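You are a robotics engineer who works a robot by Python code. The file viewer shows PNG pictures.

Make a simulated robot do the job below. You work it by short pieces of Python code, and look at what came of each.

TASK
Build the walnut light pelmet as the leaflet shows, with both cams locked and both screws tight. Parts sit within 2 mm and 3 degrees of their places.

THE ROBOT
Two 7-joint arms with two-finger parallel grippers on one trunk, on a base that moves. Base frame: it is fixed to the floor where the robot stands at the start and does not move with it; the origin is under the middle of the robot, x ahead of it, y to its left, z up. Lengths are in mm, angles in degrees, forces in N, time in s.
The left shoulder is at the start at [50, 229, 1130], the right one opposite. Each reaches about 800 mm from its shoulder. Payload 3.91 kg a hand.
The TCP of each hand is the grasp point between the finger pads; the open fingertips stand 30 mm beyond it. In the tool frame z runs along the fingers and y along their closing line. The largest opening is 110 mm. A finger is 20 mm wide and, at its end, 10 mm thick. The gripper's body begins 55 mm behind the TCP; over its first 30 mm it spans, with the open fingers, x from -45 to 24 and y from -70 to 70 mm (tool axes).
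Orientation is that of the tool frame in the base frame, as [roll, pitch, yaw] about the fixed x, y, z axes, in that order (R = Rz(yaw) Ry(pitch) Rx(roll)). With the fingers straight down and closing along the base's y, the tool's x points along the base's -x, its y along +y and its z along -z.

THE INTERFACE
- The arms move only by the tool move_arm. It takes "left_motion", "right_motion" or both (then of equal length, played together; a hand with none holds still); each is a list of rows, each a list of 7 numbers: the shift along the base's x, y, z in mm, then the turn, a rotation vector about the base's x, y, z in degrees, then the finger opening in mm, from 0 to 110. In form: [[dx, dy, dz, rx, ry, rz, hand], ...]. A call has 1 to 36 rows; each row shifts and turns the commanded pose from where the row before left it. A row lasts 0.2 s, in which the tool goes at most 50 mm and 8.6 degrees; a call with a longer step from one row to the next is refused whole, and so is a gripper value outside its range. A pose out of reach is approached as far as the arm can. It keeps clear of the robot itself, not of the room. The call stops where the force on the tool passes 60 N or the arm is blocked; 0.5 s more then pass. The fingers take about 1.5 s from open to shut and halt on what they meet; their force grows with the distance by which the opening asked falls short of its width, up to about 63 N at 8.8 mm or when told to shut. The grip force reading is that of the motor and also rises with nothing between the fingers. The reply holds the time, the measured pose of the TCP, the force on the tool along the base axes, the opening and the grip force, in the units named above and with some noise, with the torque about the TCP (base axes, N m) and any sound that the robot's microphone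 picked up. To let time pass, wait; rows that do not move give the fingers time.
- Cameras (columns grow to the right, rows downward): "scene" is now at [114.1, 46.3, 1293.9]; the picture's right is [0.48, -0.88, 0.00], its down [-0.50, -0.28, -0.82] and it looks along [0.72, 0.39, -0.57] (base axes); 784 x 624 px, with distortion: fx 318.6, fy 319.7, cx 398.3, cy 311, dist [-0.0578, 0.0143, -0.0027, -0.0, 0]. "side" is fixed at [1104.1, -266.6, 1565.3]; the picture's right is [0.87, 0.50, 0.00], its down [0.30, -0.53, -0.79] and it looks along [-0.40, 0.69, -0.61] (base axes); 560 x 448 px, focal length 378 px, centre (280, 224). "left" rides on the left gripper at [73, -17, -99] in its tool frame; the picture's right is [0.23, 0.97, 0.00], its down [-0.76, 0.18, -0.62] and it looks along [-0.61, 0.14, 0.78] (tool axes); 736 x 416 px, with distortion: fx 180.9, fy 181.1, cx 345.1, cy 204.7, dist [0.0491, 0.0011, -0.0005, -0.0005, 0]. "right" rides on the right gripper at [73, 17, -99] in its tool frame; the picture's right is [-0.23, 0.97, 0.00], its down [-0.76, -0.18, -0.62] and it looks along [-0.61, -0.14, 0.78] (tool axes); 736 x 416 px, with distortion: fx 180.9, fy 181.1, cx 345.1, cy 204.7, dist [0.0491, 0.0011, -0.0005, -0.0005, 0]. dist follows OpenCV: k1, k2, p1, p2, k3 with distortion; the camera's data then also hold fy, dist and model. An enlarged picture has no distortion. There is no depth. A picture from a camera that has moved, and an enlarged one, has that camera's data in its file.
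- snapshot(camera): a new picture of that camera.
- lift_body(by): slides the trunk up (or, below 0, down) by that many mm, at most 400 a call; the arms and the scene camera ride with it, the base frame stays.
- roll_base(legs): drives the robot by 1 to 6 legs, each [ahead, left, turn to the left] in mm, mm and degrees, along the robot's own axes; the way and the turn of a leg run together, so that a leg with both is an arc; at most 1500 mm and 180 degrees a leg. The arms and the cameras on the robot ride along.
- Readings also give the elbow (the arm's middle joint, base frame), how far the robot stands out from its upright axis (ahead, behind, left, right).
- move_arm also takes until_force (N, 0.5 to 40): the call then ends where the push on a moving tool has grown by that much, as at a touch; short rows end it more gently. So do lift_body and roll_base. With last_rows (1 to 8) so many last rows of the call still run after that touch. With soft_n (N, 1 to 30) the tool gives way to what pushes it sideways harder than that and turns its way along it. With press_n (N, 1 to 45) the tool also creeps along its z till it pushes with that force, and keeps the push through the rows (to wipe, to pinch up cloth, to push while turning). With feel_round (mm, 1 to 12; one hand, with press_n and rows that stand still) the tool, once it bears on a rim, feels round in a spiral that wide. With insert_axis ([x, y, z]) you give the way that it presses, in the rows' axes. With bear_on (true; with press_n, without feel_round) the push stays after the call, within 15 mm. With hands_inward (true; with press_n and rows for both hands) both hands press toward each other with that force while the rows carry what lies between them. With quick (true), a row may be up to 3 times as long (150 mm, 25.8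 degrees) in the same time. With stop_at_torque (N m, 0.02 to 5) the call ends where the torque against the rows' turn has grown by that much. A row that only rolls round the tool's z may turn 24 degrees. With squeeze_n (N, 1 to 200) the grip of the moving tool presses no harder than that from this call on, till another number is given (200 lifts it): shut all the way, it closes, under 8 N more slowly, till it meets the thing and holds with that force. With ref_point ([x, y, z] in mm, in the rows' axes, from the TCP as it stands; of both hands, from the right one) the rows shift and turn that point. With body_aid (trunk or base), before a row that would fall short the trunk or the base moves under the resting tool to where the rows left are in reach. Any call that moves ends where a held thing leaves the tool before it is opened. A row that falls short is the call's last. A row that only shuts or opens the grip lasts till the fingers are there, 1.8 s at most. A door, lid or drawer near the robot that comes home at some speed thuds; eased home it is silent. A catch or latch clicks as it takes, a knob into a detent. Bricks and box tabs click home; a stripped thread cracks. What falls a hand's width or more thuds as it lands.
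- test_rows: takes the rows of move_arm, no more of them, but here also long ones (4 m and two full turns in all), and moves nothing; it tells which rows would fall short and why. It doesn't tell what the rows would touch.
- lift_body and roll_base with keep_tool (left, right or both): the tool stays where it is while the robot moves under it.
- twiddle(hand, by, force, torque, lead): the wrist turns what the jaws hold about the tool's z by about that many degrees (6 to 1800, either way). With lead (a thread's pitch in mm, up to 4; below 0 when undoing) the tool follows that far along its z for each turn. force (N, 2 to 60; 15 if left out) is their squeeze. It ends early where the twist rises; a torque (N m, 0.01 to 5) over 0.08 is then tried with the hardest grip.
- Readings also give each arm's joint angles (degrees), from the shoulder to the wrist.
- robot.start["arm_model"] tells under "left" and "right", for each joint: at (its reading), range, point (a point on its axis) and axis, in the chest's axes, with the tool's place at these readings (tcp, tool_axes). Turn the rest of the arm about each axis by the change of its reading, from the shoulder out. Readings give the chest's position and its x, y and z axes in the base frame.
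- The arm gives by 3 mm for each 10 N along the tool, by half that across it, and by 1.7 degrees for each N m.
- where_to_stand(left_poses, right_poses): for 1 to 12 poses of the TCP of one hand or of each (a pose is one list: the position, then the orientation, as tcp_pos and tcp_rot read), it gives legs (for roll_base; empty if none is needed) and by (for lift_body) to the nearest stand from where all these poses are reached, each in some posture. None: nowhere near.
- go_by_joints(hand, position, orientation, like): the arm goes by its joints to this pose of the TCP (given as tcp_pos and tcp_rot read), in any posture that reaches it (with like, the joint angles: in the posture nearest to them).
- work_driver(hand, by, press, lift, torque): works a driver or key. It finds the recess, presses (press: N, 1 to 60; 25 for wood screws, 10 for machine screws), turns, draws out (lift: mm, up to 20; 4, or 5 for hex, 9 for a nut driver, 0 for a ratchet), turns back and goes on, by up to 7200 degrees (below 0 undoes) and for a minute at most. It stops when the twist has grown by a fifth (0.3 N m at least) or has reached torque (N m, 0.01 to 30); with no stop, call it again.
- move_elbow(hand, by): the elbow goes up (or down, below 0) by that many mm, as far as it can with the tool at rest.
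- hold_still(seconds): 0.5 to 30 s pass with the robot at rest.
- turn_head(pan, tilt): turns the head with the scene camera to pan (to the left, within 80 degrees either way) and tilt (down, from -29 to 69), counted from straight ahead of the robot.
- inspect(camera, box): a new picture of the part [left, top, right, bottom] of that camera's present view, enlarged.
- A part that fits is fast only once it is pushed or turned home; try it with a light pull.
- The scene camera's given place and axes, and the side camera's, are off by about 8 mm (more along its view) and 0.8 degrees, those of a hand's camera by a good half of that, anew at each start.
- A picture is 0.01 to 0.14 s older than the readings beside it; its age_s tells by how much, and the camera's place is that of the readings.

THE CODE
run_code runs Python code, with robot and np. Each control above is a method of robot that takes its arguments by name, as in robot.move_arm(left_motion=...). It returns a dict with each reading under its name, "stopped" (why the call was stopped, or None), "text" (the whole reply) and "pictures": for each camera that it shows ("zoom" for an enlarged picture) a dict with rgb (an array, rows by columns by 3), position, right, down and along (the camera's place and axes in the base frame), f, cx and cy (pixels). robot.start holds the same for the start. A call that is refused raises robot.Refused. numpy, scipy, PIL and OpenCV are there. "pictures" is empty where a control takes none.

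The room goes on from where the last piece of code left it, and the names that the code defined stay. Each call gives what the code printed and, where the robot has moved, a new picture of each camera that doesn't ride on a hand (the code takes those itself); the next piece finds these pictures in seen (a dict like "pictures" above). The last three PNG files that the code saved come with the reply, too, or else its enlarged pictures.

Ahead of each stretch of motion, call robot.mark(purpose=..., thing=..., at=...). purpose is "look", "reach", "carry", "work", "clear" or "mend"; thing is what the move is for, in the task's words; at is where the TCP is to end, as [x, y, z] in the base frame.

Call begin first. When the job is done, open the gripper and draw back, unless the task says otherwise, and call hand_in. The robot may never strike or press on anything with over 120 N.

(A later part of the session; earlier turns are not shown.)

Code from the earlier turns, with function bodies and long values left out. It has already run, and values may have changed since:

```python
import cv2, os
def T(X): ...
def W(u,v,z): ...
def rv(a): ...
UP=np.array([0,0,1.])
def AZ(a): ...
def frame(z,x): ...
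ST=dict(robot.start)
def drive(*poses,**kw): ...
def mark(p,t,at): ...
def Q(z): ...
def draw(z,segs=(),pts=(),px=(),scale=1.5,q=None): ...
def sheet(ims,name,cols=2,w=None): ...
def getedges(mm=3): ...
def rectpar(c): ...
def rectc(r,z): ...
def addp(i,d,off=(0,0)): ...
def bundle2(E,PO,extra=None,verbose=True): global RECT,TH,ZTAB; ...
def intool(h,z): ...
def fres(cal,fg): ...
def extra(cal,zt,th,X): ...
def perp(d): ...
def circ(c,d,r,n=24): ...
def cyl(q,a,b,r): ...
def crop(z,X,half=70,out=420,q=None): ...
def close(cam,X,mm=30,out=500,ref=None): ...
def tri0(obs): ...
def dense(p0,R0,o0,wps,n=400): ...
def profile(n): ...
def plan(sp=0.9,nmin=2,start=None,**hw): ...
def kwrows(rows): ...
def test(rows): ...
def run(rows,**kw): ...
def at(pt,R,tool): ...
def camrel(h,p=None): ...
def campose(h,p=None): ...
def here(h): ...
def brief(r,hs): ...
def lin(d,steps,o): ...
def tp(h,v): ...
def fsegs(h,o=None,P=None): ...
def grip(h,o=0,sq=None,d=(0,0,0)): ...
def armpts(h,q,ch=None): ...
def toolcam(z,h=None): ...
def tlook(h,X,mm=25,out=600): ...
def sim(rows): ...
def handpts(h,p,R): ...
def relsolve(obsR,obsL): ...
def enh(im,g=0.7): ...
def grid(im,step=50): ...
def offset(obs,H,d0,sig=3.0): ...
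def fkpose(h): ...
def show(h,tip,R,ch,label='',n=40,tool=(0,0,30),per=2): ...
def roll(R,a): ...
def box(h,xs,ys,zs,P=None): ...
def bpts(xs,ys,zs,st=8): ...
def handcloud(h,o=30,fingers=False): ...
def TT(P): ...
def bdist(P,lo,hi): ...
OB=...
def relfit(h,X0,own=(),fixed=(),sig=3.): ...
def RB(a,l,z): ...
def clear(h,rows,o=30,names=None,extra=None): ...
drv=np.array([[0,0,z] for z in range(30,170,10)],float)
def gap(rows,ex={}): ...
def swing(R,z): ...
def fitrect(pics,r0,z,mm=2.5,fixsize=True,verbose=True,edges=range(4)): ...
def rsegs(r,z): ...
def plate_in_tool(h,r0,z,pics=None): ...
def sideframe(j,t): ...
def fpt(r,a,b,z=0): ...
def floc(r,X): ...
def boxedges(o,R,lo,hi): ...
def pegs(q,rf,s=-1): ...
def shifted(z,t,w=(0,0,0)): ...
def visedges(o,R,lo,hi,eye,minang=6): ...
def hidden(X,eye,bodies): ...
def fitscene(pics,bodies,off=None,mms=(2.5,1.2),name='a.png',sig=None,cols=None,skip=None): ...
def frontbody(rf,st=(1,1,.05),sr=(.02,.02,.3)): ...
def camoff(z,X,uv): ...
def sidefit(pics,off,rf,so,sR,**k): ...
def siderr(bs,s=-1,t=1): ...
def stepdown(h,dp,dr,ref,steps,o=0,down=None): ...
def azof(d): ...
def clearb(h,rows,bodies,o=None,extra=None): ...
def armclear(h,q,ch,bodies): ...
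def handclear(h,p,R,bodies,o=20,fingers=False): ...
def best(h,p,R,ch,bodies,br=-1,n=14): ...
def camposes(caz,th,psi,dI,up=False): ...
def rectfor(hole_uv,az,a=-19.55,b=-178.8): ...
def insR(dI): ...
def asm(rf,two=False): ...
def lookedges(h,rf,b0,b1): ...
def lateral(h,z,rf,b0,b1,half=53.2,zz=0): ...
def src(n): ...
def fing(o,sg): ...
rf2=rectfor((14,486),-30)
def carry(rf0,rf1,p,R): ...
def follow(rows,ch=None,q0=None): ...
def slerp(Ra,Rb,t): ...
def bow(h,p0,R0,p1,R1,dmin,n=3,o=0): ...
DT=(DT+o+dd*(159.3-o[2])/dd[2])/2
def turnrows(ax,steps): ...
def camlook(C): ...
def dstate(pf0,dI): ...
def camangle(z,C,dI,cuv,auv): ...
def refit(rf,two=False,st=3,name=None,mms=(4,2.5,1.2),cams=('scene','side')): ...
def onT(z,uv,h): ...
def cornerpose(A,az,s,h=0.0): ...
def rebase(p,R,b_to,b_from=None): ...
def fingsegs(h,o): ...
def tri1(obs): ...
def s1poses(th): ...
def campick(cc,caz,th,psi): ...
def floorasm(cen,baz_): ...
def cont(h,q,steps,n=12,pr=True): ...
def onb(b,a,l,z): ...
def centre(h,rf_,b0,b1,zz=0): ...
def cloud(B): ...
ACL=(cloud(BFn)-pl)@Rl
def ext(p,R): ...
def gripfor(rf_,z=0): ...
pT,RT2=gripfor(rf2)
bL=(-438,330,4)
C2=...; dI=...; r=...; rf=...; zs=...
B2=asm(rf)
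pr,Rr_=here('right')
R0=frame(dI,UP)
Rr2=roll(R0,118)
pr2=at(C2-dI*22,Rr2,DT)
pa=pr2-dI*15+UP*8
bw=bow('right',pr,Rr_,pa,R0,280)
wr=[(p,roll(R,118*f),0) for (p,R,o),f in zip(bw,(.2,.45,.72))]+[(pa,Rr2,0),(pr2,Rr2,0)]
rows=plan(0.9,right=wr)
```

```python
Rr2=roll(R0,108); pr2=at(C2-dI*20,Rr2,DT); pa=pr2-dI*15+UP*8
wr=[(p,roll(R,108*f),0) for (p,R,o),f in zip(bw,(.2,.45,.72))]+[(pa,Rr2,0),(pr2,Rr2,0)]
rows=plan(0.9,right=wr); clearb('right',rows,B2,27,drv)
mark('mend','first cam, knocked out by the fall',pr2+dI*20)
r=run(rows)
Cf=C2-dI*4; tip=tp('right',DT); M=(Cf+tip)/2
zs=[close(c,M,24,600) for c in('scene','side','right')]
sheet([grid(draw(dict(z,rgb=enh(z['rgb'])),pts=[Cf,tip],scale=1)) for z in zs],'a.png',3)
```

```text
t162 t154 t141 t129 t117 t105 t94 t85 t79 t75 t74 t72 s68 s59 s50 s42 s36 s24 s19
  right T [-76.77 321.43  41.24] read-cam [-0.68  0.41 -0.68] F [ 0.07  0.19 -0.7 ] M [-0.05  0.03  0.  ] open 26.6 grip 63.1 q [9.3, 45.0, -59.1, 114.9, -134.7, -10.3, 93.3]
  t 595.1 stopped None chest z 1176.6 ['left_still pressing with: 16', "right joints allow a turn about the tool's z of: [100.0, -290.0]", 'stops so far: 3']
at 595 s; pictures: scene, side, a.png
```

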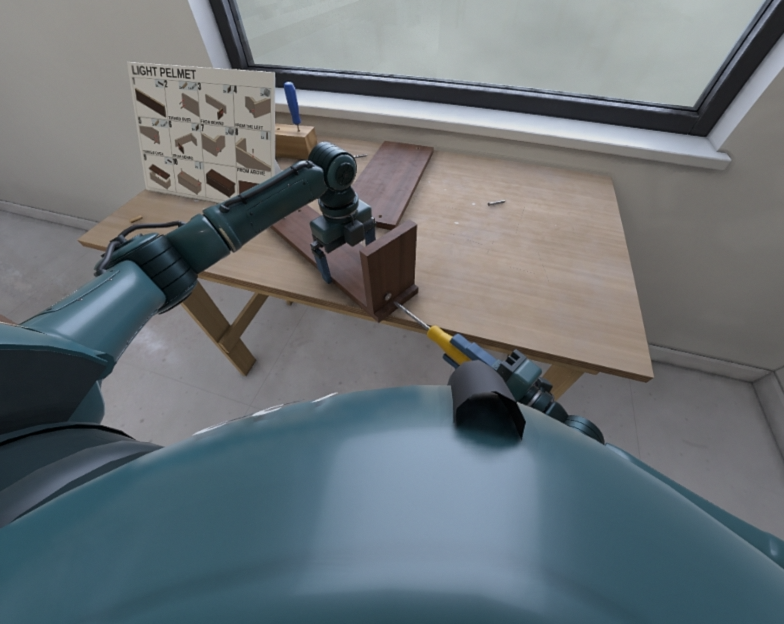

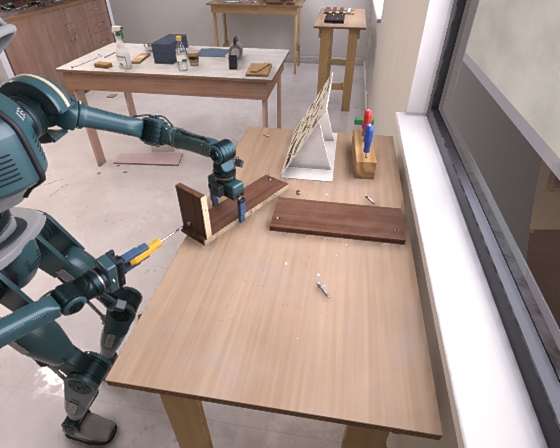

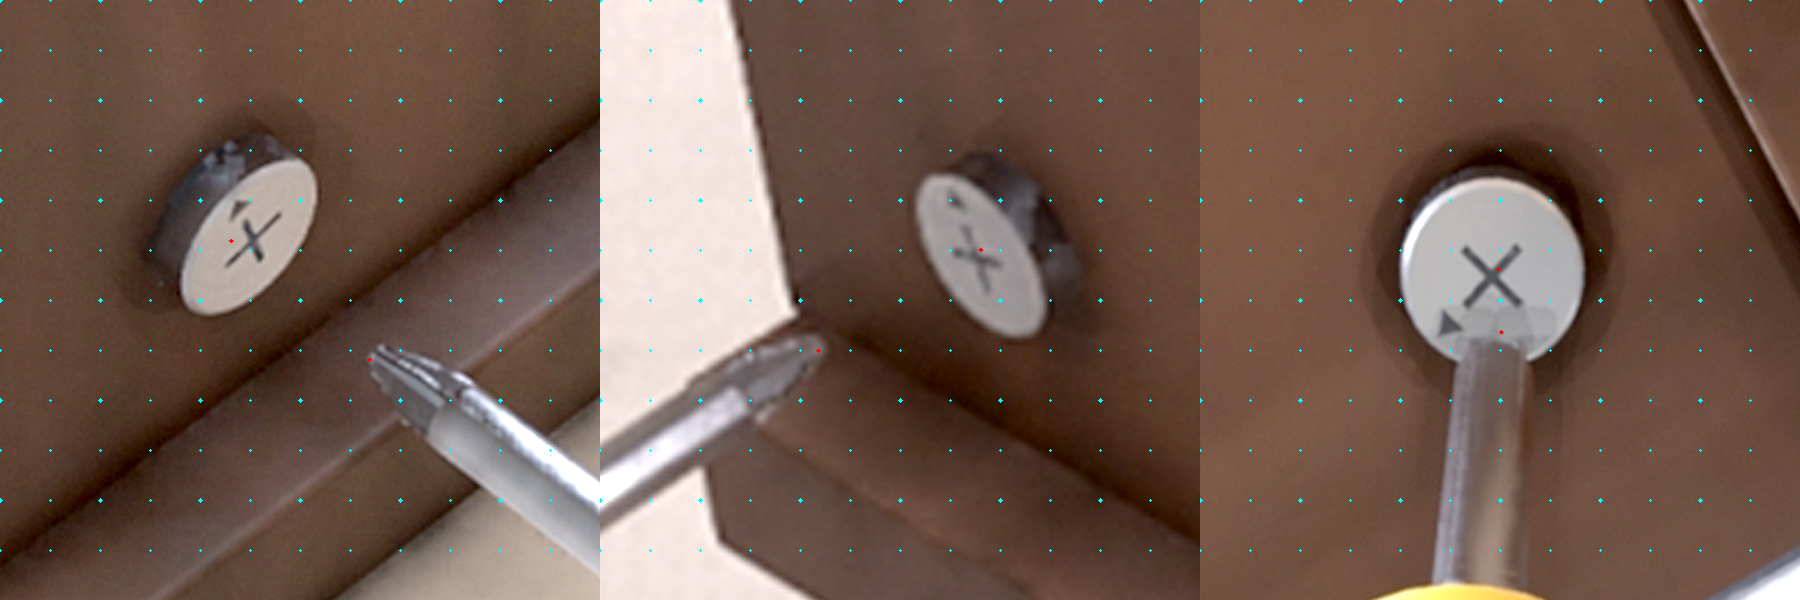

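```python
d=offset([(zs[0],(253,240),(373,352)),(zs[1],(376,259),(224,345)),(zs[2],(292,276),(295,340))],Cf,Cf-tip)
print('along',d@dI,'left',d@np.cross(UP,dI),'up',d@UP)
p,R=here('right'); lat=d-dI*(d@dI); pf0=fkpose('right')
rows=lin(dI,[3,4,3,2,2,1.5,1.5,1.5]+[1.2]*8,0); rows[:3,:3]+=lat/3
r=run({'right':rows},until_force=8); dstate(pf0,dI)
r=run({'right':np.zeros((6,7))},press_n=20); dstate(pf0,dI)
zs=camlook(C2+dI*4)
```

```text
offset [ 8.16 12.58  0.12] prior [ 8.46 14.17  0.34] res [ 0.13 -0.86 -0.12  0.41  0.47  0.36  0.1  -0.53 -0.07]
along 14.968000748385995 left -0.8617137171152728 up 0.12224187677875388
  right T [-66.6  339.1   42.07] read-cam [-0.05 -1.27 -0.51] F [ 1.41 -0.23 -1.4 ] M [-0.04  0.04 -0.03] open 26.6 grip 63.0 q [10.6, 41.2, -58.6, 113.0, -133.9, -7.9, 92.0]
  t 598.2 stopped stopped in row 13 (right hand): the force on the tool changed by as much as was asked; the commanded pose now lies on the row's line, as far along as the tool got chest z 1176.7 ['left_still pressing with: 16', "right joints allow a turn about the tool's z of: [100.0, -290.0]", 'stops so far: 3', "stopped in row 13 (right hand): the force on the tool changed by as much as was asked; the commanded pose now lies on the row's line, as far along as the tool got"]
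tip moved [20.25 -1.36  1.49] turned -0.0023203681099146257 push 0.5037509989418295 twist 0.012385425606879778 left F [0.94 2.42 9.6 ]
  right T [-63.68 345.45  40.85] read-cam [ 1.04 -0.59 -0.79] F [ -7.78 -13.72  -0.4 ] M [ 0.07 -0.07  0.02] open 26.6 grip 62.5 q [11.6, 40.0, -59.3, 111.9, -133.6, -7.7, 91.7]
  t 599.7 stopped None chest z 1176.7 ['left_mean force: [1.52, 7.4, 8.18]', 'left_still pressing with: 16', 'right_mean force: [-1.87, -11.99, -0.38]', "right joints allow a turn about the tool's z of: [110.0, -290.0]", 'stops so far: 3']
tip moved [27.04 -0.1   0.26] turned 0.025983650746746023 push -15.768606435150197 twist -0.026249779654869475 left F [7.71 7.74 6.8 ]
at 600 s; pictures: scene, side, a.png
```

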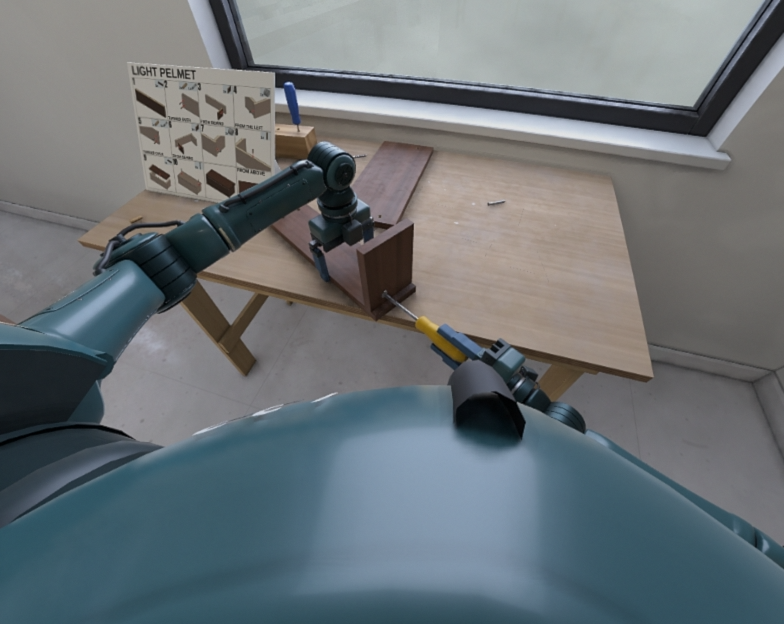

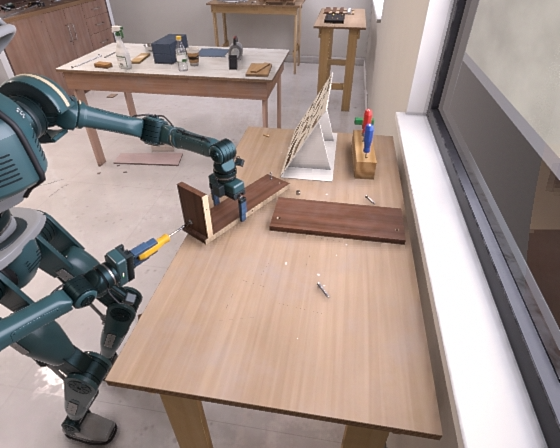

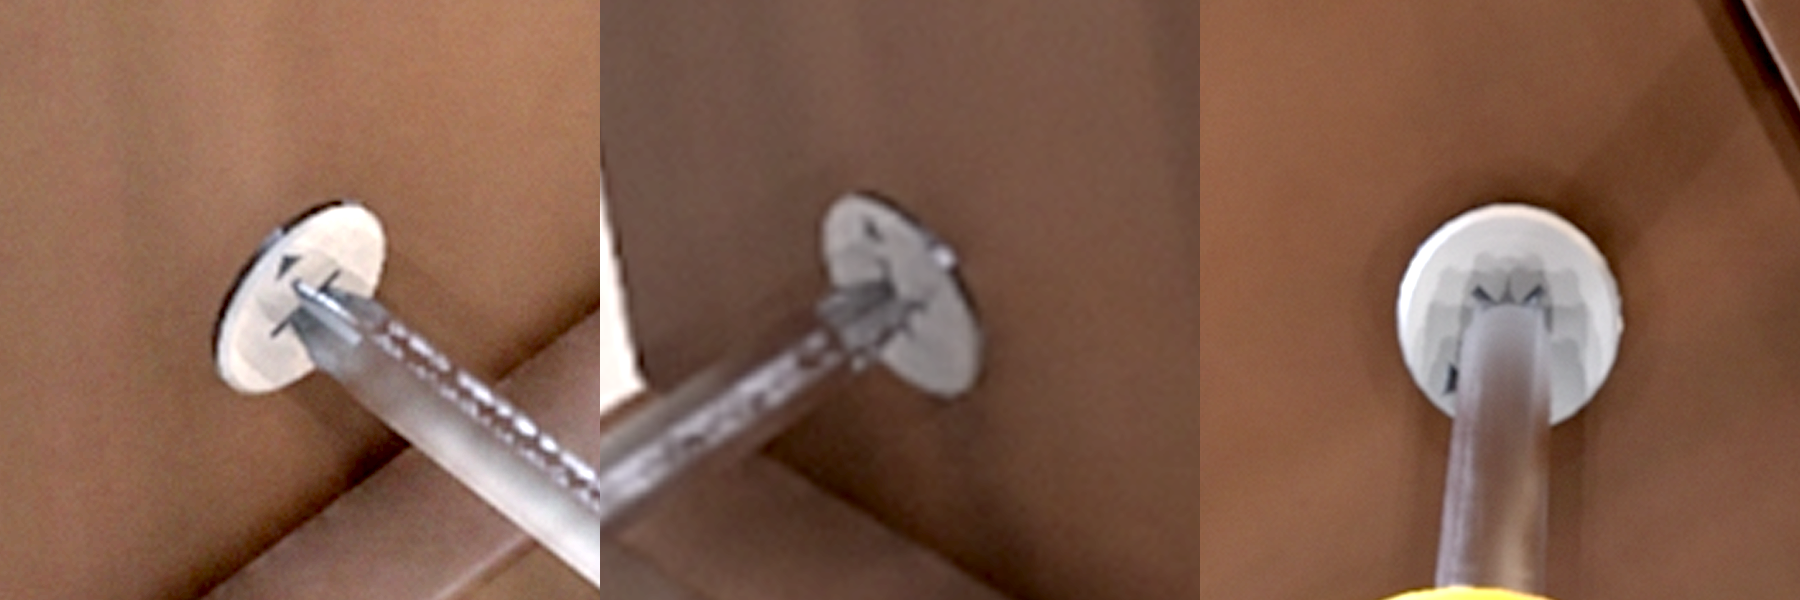

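```python
p,R=here('right'); pf0=fkpose('right')
rows={'right':turnrows(-dI,[4]+[8.3]*19+[5,3])}
r=run(rows,press_n=15,ref_point=(R@DT).tolist(),stop_at_torque=0.6)
zs=camlook(C2+dI*4); dstate(pf0,dI)
```

```text
right T [-65.72 347.96  41.14] read-cam [ 0.43 -0.79  1.82] F [ -7.33 -12.28   0.7 ] M [ 0.21 -0.08  0.07] open 26.6 grip 62.7 q [7.4, 37.7, -54.1, 112.1, -164.9, -5.6, -49.3]
  t 604.6 stopped None chest z 1176.7 ['left_still pressing with: 16', "right joints allow a turn about the tool's z of: [280.0, -120.0]", 'stops so far: 3']
tip moved [0.87 0.05 2.16] turned -169.7175751391419 push -14.299890633629092 twist 0.034015354145528164 left F [11.49  8.63  6.7 ]
at 605 s; pictures: scene, side, a.png
```

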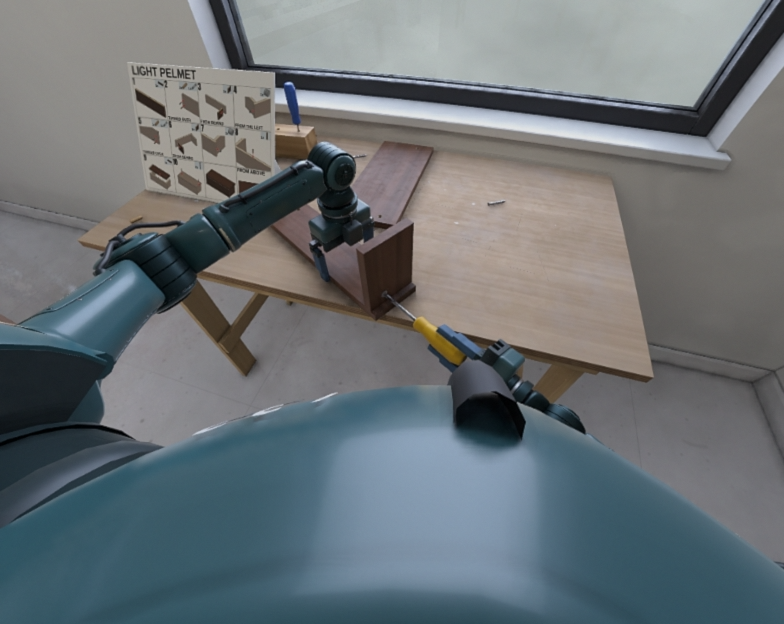

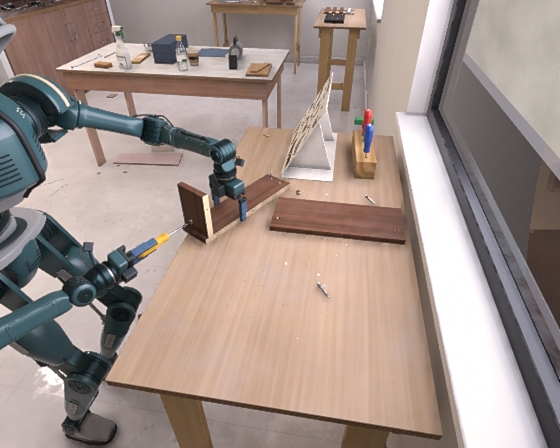

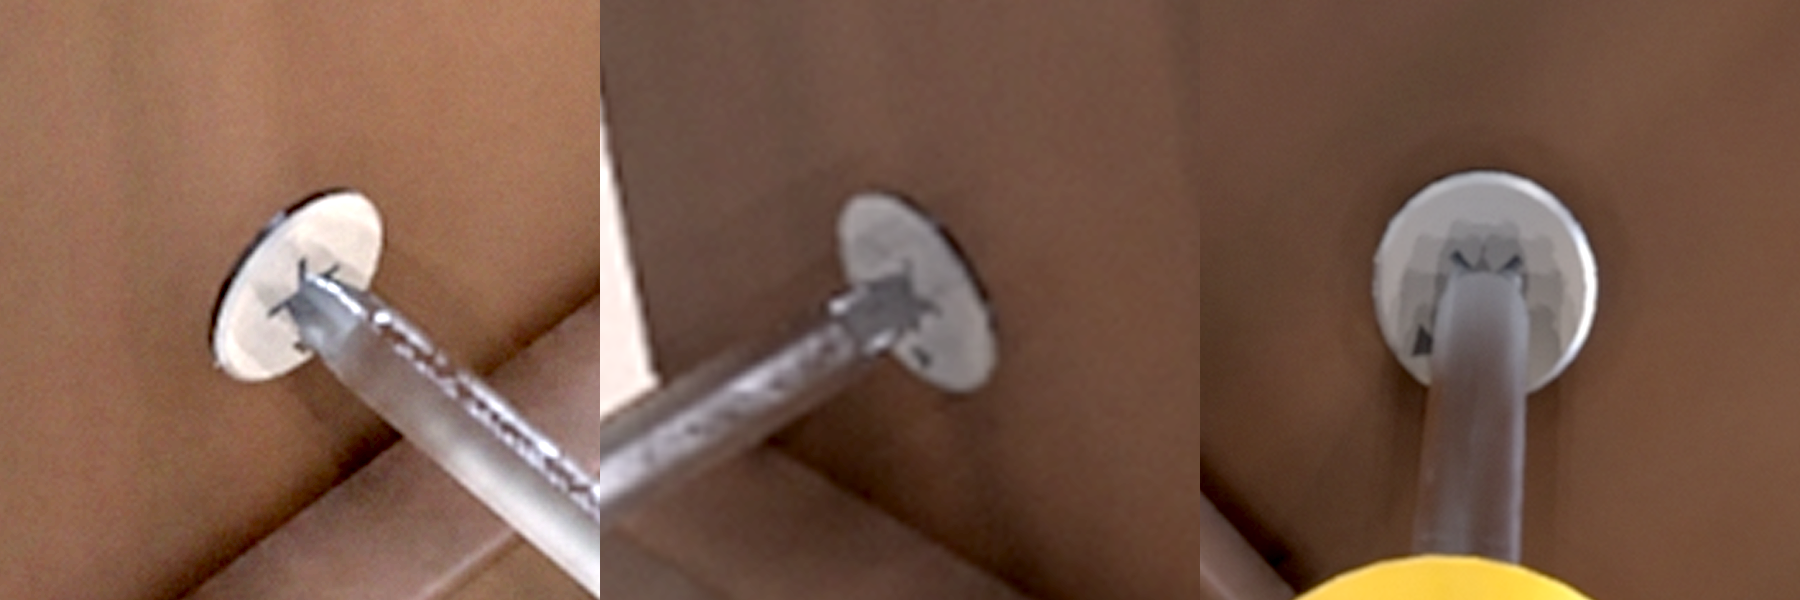

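```python
print(camangle(zs[1],C2+dI*4,dI,(313,296),(322,357)))
p,R=here('right'); pf0=fkpose('right')
rows={'right':turnrows(dI,[-5,-4,0,4]+[8.3]*15+[5,3])}
r=run(rows,press_n=18,ref_point=(R@DT).tolist())
zs=camlook(C2+dI*4); dstate(pf0,dI)
```

```text
(np.float64(2.7231155196838395), np.float64(5.260090630353639))
  right T [-63.61 347.88  42.72] read-cam [-0.28  0.67 -0.16] F [ -7.5  -15.22   0.1 ] M [-0.06  0.04 -0.06] open 26.6 grip 63.5 q [20.4, 42.7, -70.4, 112.6, -103.0, -14.2, 22.7]
  t 609.5 stopped None chest z 1176.6 ['left_still pressing with: 16', "right joints allow a turn about the tool's z of: [150.0, -250.0]", 'stops so far: 3']
tip moved [ 1.62  0.65 -0.54] turned 127.06616583040767 push -16.93599656766931 twist 0.009427568724659937 left F [ 4.83 14.97  6.8 ]
at 610 s; pictures: scene, side, a.png
```

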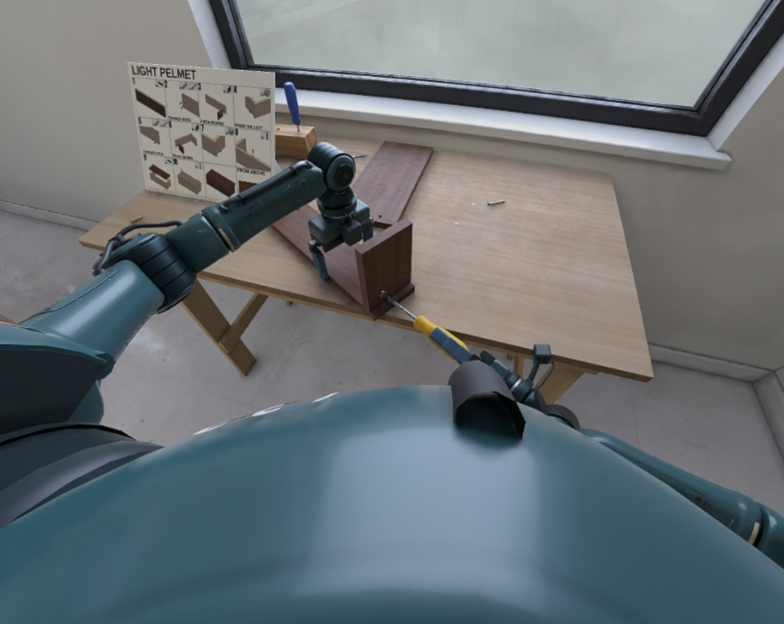

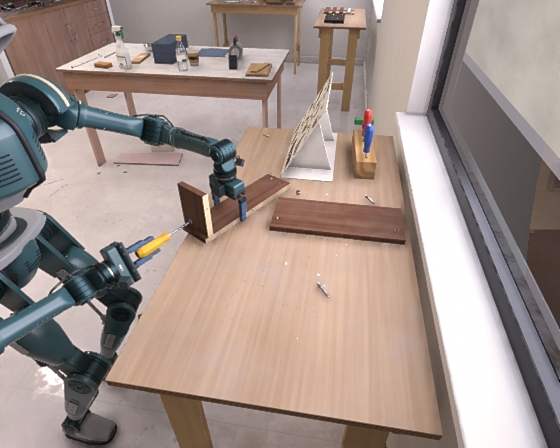

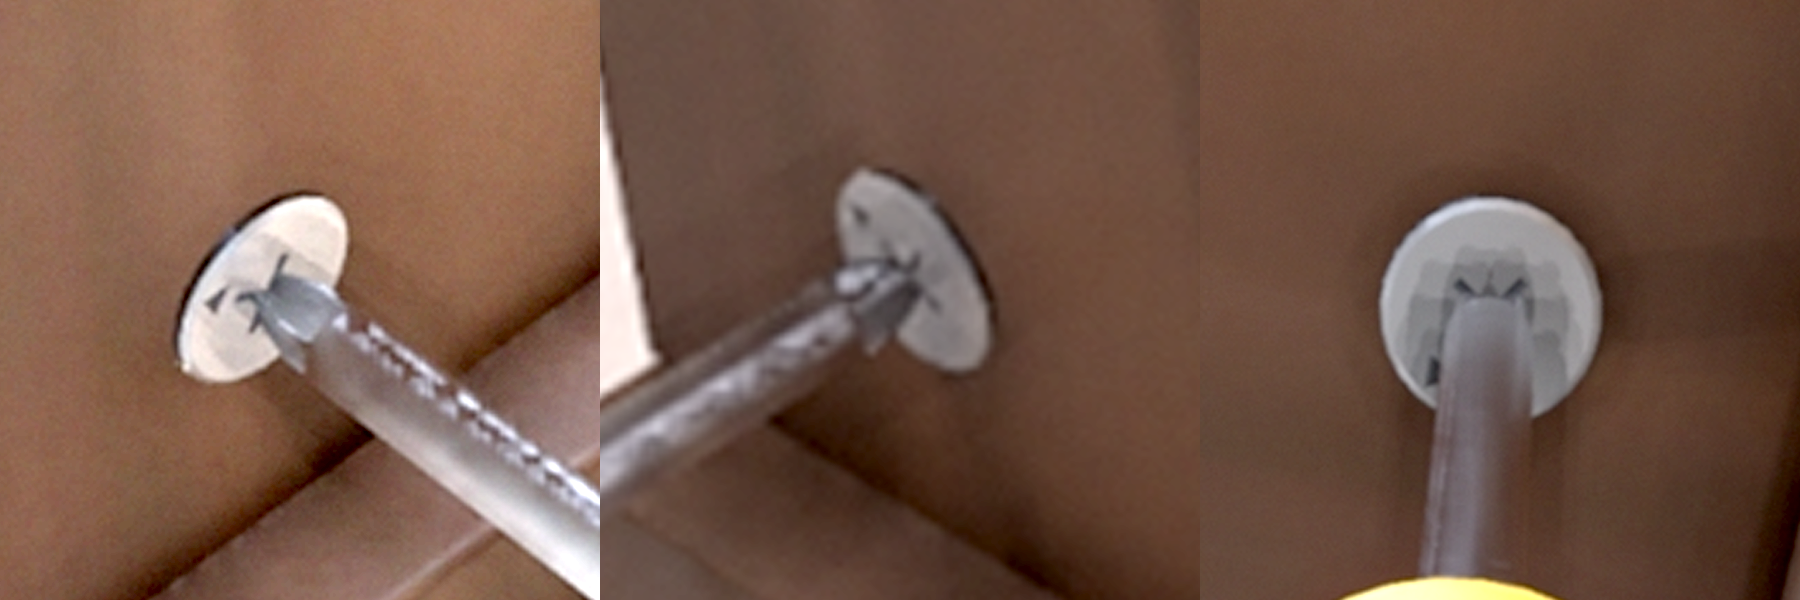

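```python
p,R=here('right')
rows={'right':turnrows(dI,[3]+[4]*8)}
r=run(rows,press_n=22,ref_point=(R@DT).tolist()); dstate(pf0,dI)
zs=camlook(C2+dI*6)
```

```text
right T [-62.65 349.54  42.77] read-cam [0.04 0.66 0.48] F [-10.08 -18.83  -2.2 ] M [-0.1   0.09  0.  ] open 26.6 grip 62.3 q [25.2, 43.6, -75.7, 112.3, -99.0, -16.8, 56.5]
  t 611.8 stopped None chest z 1176.7 ['left_still pressing with: 16', "right joints allow a turn about the tool's z of: [120.0, -280.0]", 'stops so far: 3']
tip moved [ 2.95  1.46 -1.48] turned 162.36890059617147 push -21.35139327586372 twist 0.030224099796644484 left F [ 9.83 14.32  9.7 ]
at 612 s; pictures: scene, side, a.png
```

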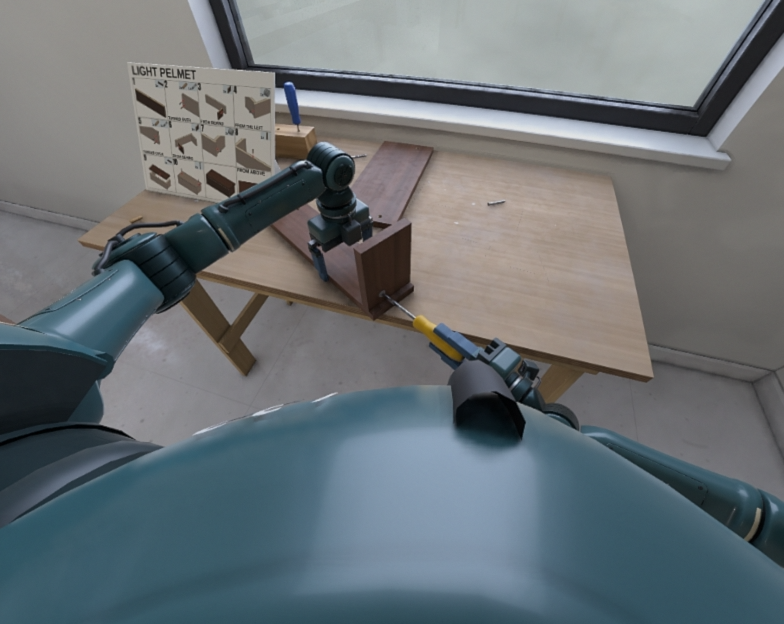

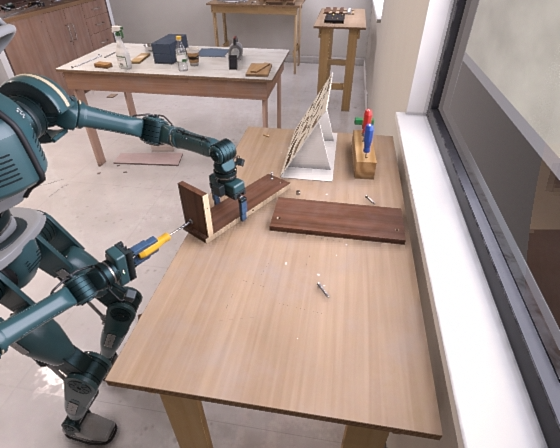

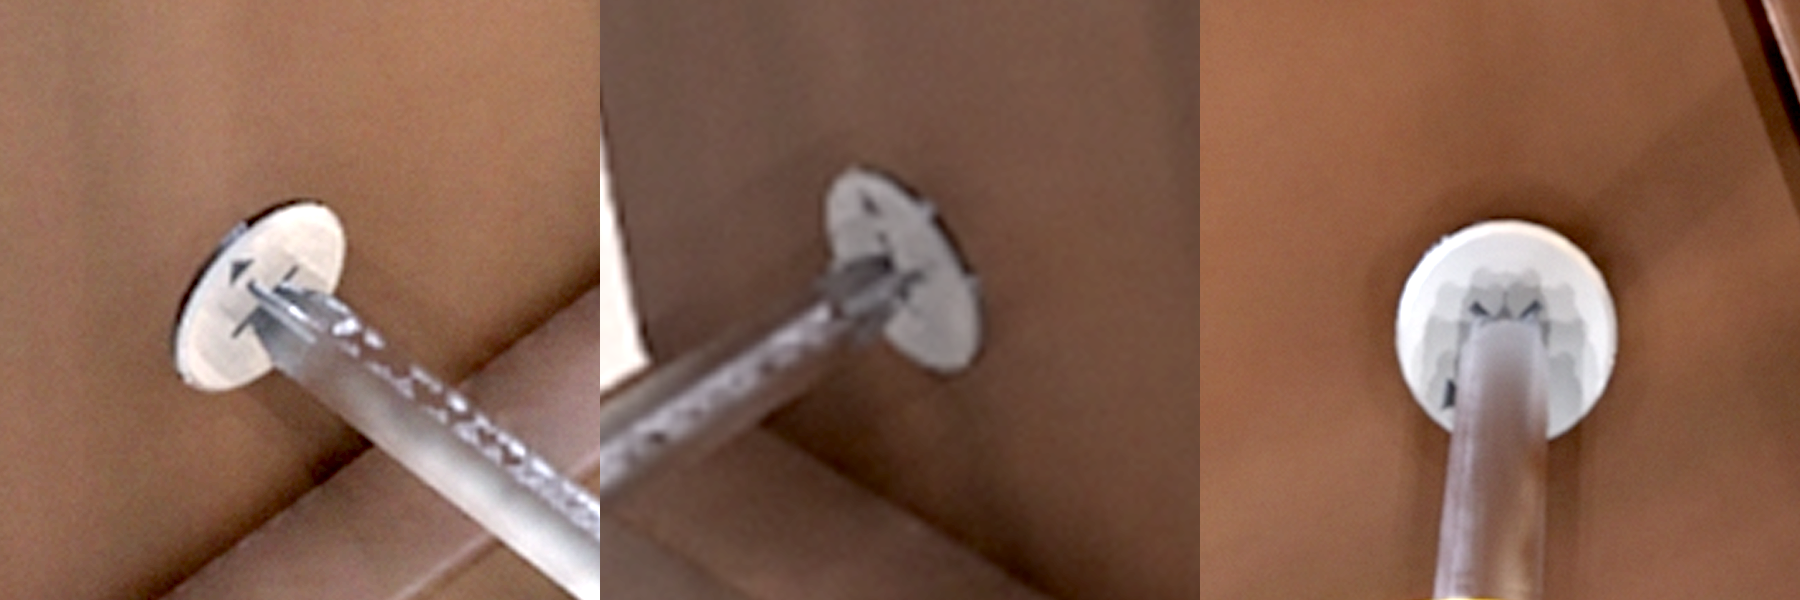

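```python
p,R=here('right')
rows={'right':turnrows(dI,[2]*6)}
r=run(rows,press_n=24,ref_point=(R@DT).tolist(),stop_at_torque=0.8); dstate(pf0,dI)
zs=camlook(C2+dI*6)
```

```text
right T [-62.87 350.57  40.55] read-cam [0.25 0.71 0.3 ] F [-11.6  -18.88  -1.1 ] M [-0.18 -0.33  0.08] open 26.6 grip 62.9 q [26.1, 43.3, -77.1, 111.8, -99.0, -18.0, 68.0]
  t 613.6 stopped None chest z 1176.7 ['left_still pressing with: 16', "right joints allow a turn about the tool's z of: [100.0, -290.0]", 'stops so far: 3']
tip moved [ 4.45  2.55 -1.83] turned 173.67092754005688 push -22.15184529199199 twist -0.3733258967354931 left F [12.22 16.61  8.7 ]
at 614 s; pictures: scene, side, a.png
```

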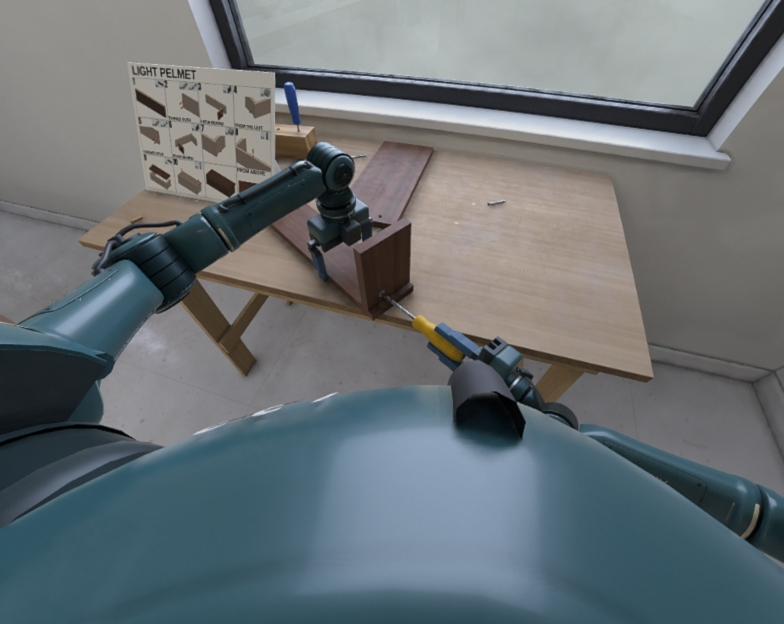

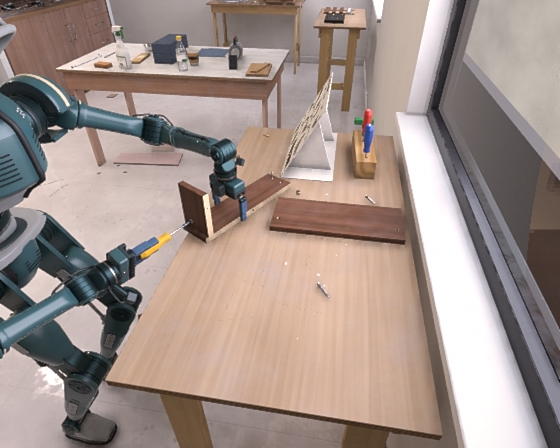

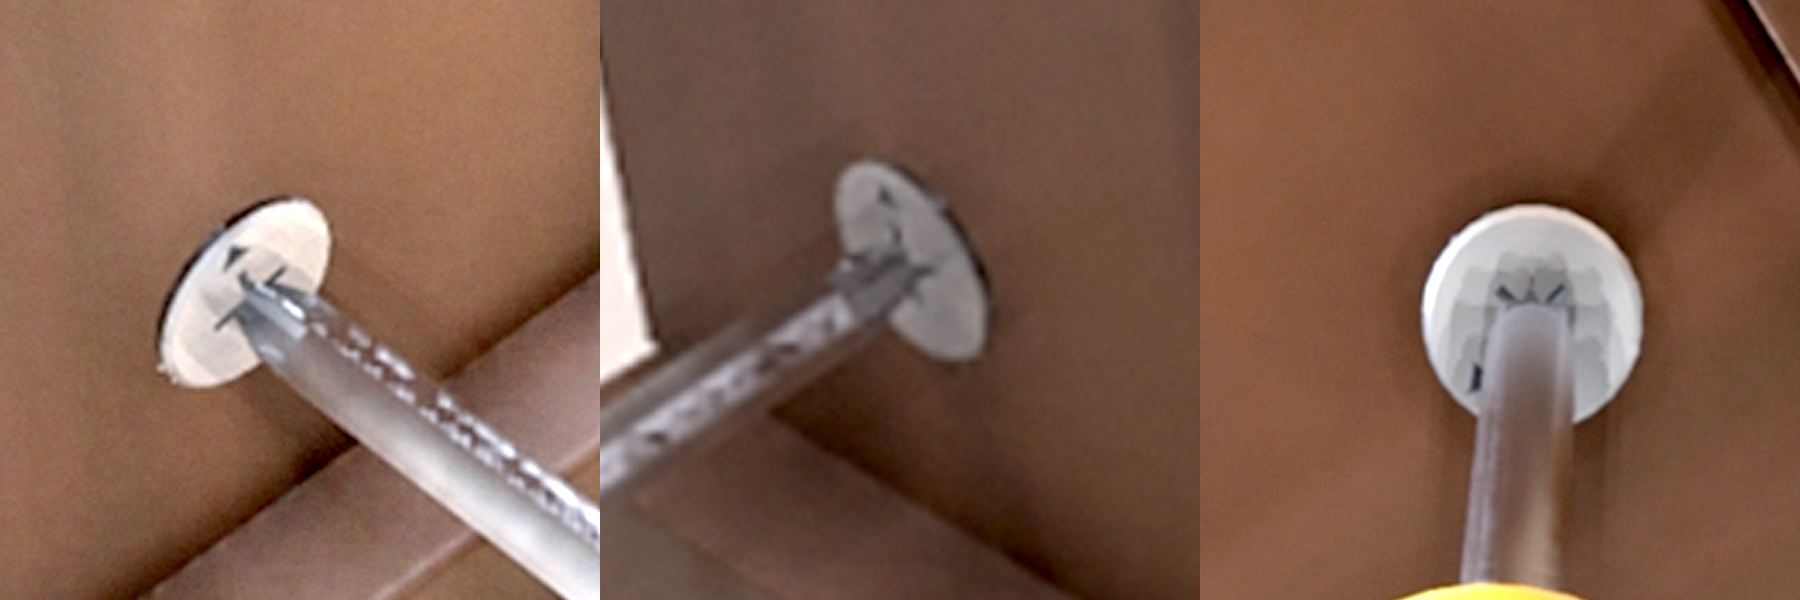

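```python
def arrowangle(z,C,dI):
    "finds the cam's bright face and the dark arrow on it"
    g=z['rgb'].astype(float).mean(2); q=Q(z); th=(np.percentile(g,98)+np.median(g))/2
    n,lab,st,ce=cv2.connectedComponentsWithStats((g>th).astype(np.uint8)); return st
print(camangle(zs[0],C2+dI*6,dI,(252,297),(235,257)),camangle(zs[1],C2+dI*6,dI,(311,263),(286,194)))
p,R=here('right')
r=run({'right':turnrows(dI,[0,0,1,1,1,1,0.5,0])},press_n=32,ref_point=(R@DT).tolist()); dstate(pf0,dI)
zs=camlook(C2+dI*9)
```

```text
(np.float64(166.7301464892443), np.float64(5.127543718317858)) (np.float64(164.8636333415343), np.float64(5.282484501921472))
  right T [-60.03 353.83  42.  ] read-cam [-0.98 -0.06  0.46] F [-16.08 -25.19  -0.7 ] M [-0.31 -0.5   0.23] open 26.6 grip 63.2 q [26.4, 42.9, -76.8, 111.7, -97.6, -17.0, 70.7]
  t 615.4 stopped None chest z 1176.6 ['left_still pressing with: 16', "right joints allow a turn about the tool's z of: [100.0, -300.0]", 'stops so far: 3']
tip moved [ 6.27  5.29 -2.18] turned 177.48834193094018 push -29.850367125463894 twist -0.5898901794126611 left F [11.61 23.06  8.5 ]
at 615 s; pictures: scene, side, a.png
```

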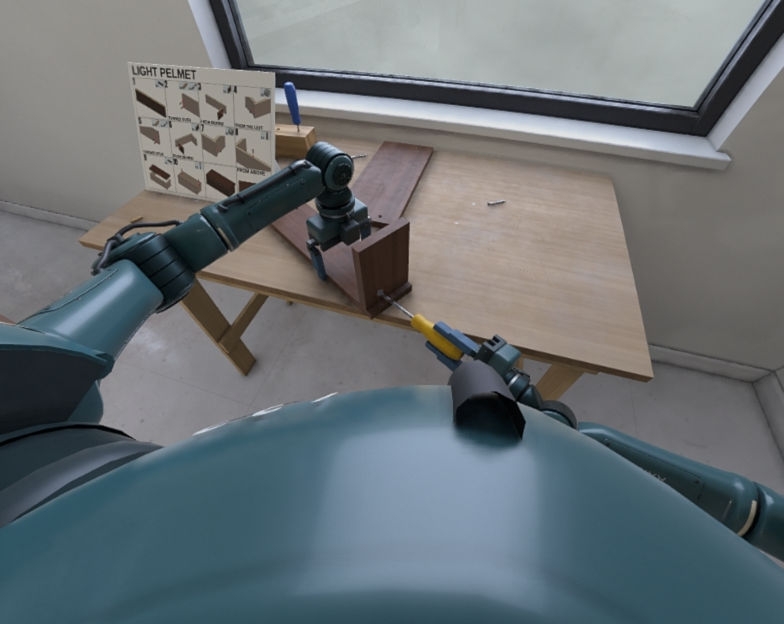

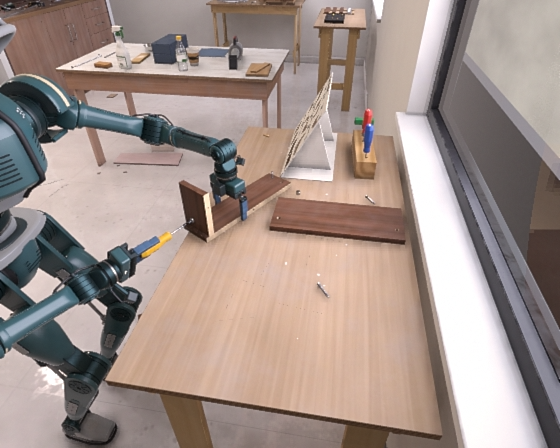

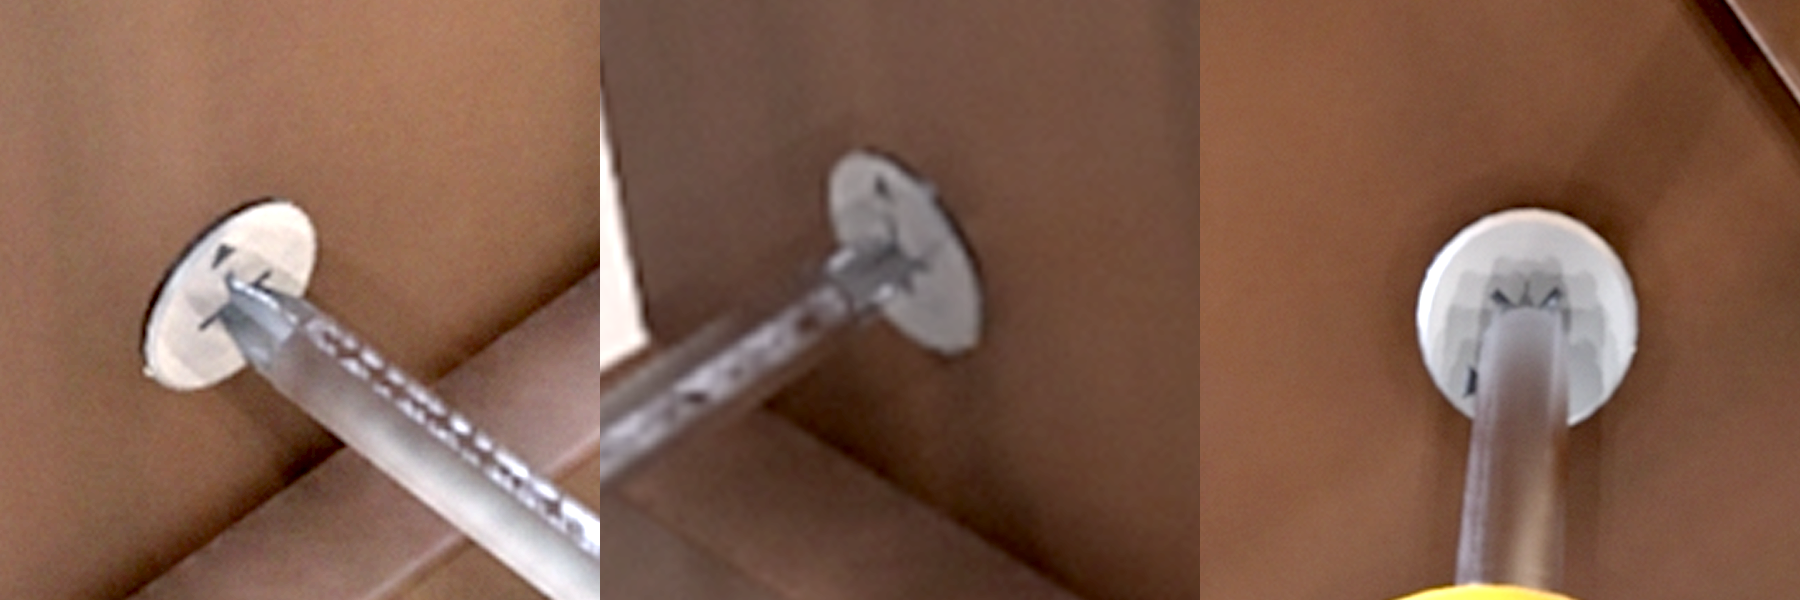

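```python
p,R=here('right')
r=run({'right':turnrows(dI,[0,1,1.5,1.5,1.5,1.5,1.5,1,0])},press_n=37,ref_point=(R@DT).tolist()); dstate(pf0,dI)
zs=camlook(C2+dI*12)
```

```text
right T [-58.83 355.8   39.46] read-cam [ 0.31 -0.86 -0.6 ] F [-17.85 -31.69  -1.  ] M [-0.48 -1.16  0.23] open 26.7 grip 63.3 q [27.7, 42.5, -78.1, 110.7, -99.3, -17.8, 81.3]
  t 617.5 stopped None chest z 1176.7 ['left_still pressing with: 16', "right joints allow a turn about the tool's z of: [90.0, -310.0]", 'stops so far: 3']
tip moved [ 9.06  4.86 -2.32] turned -174.21422869448756 push -36.37316485175004 twist -1.2505810575063807 left F [16.73 26.87  9.3 ]
at 617 s; pictures: scene, side, a.png
```

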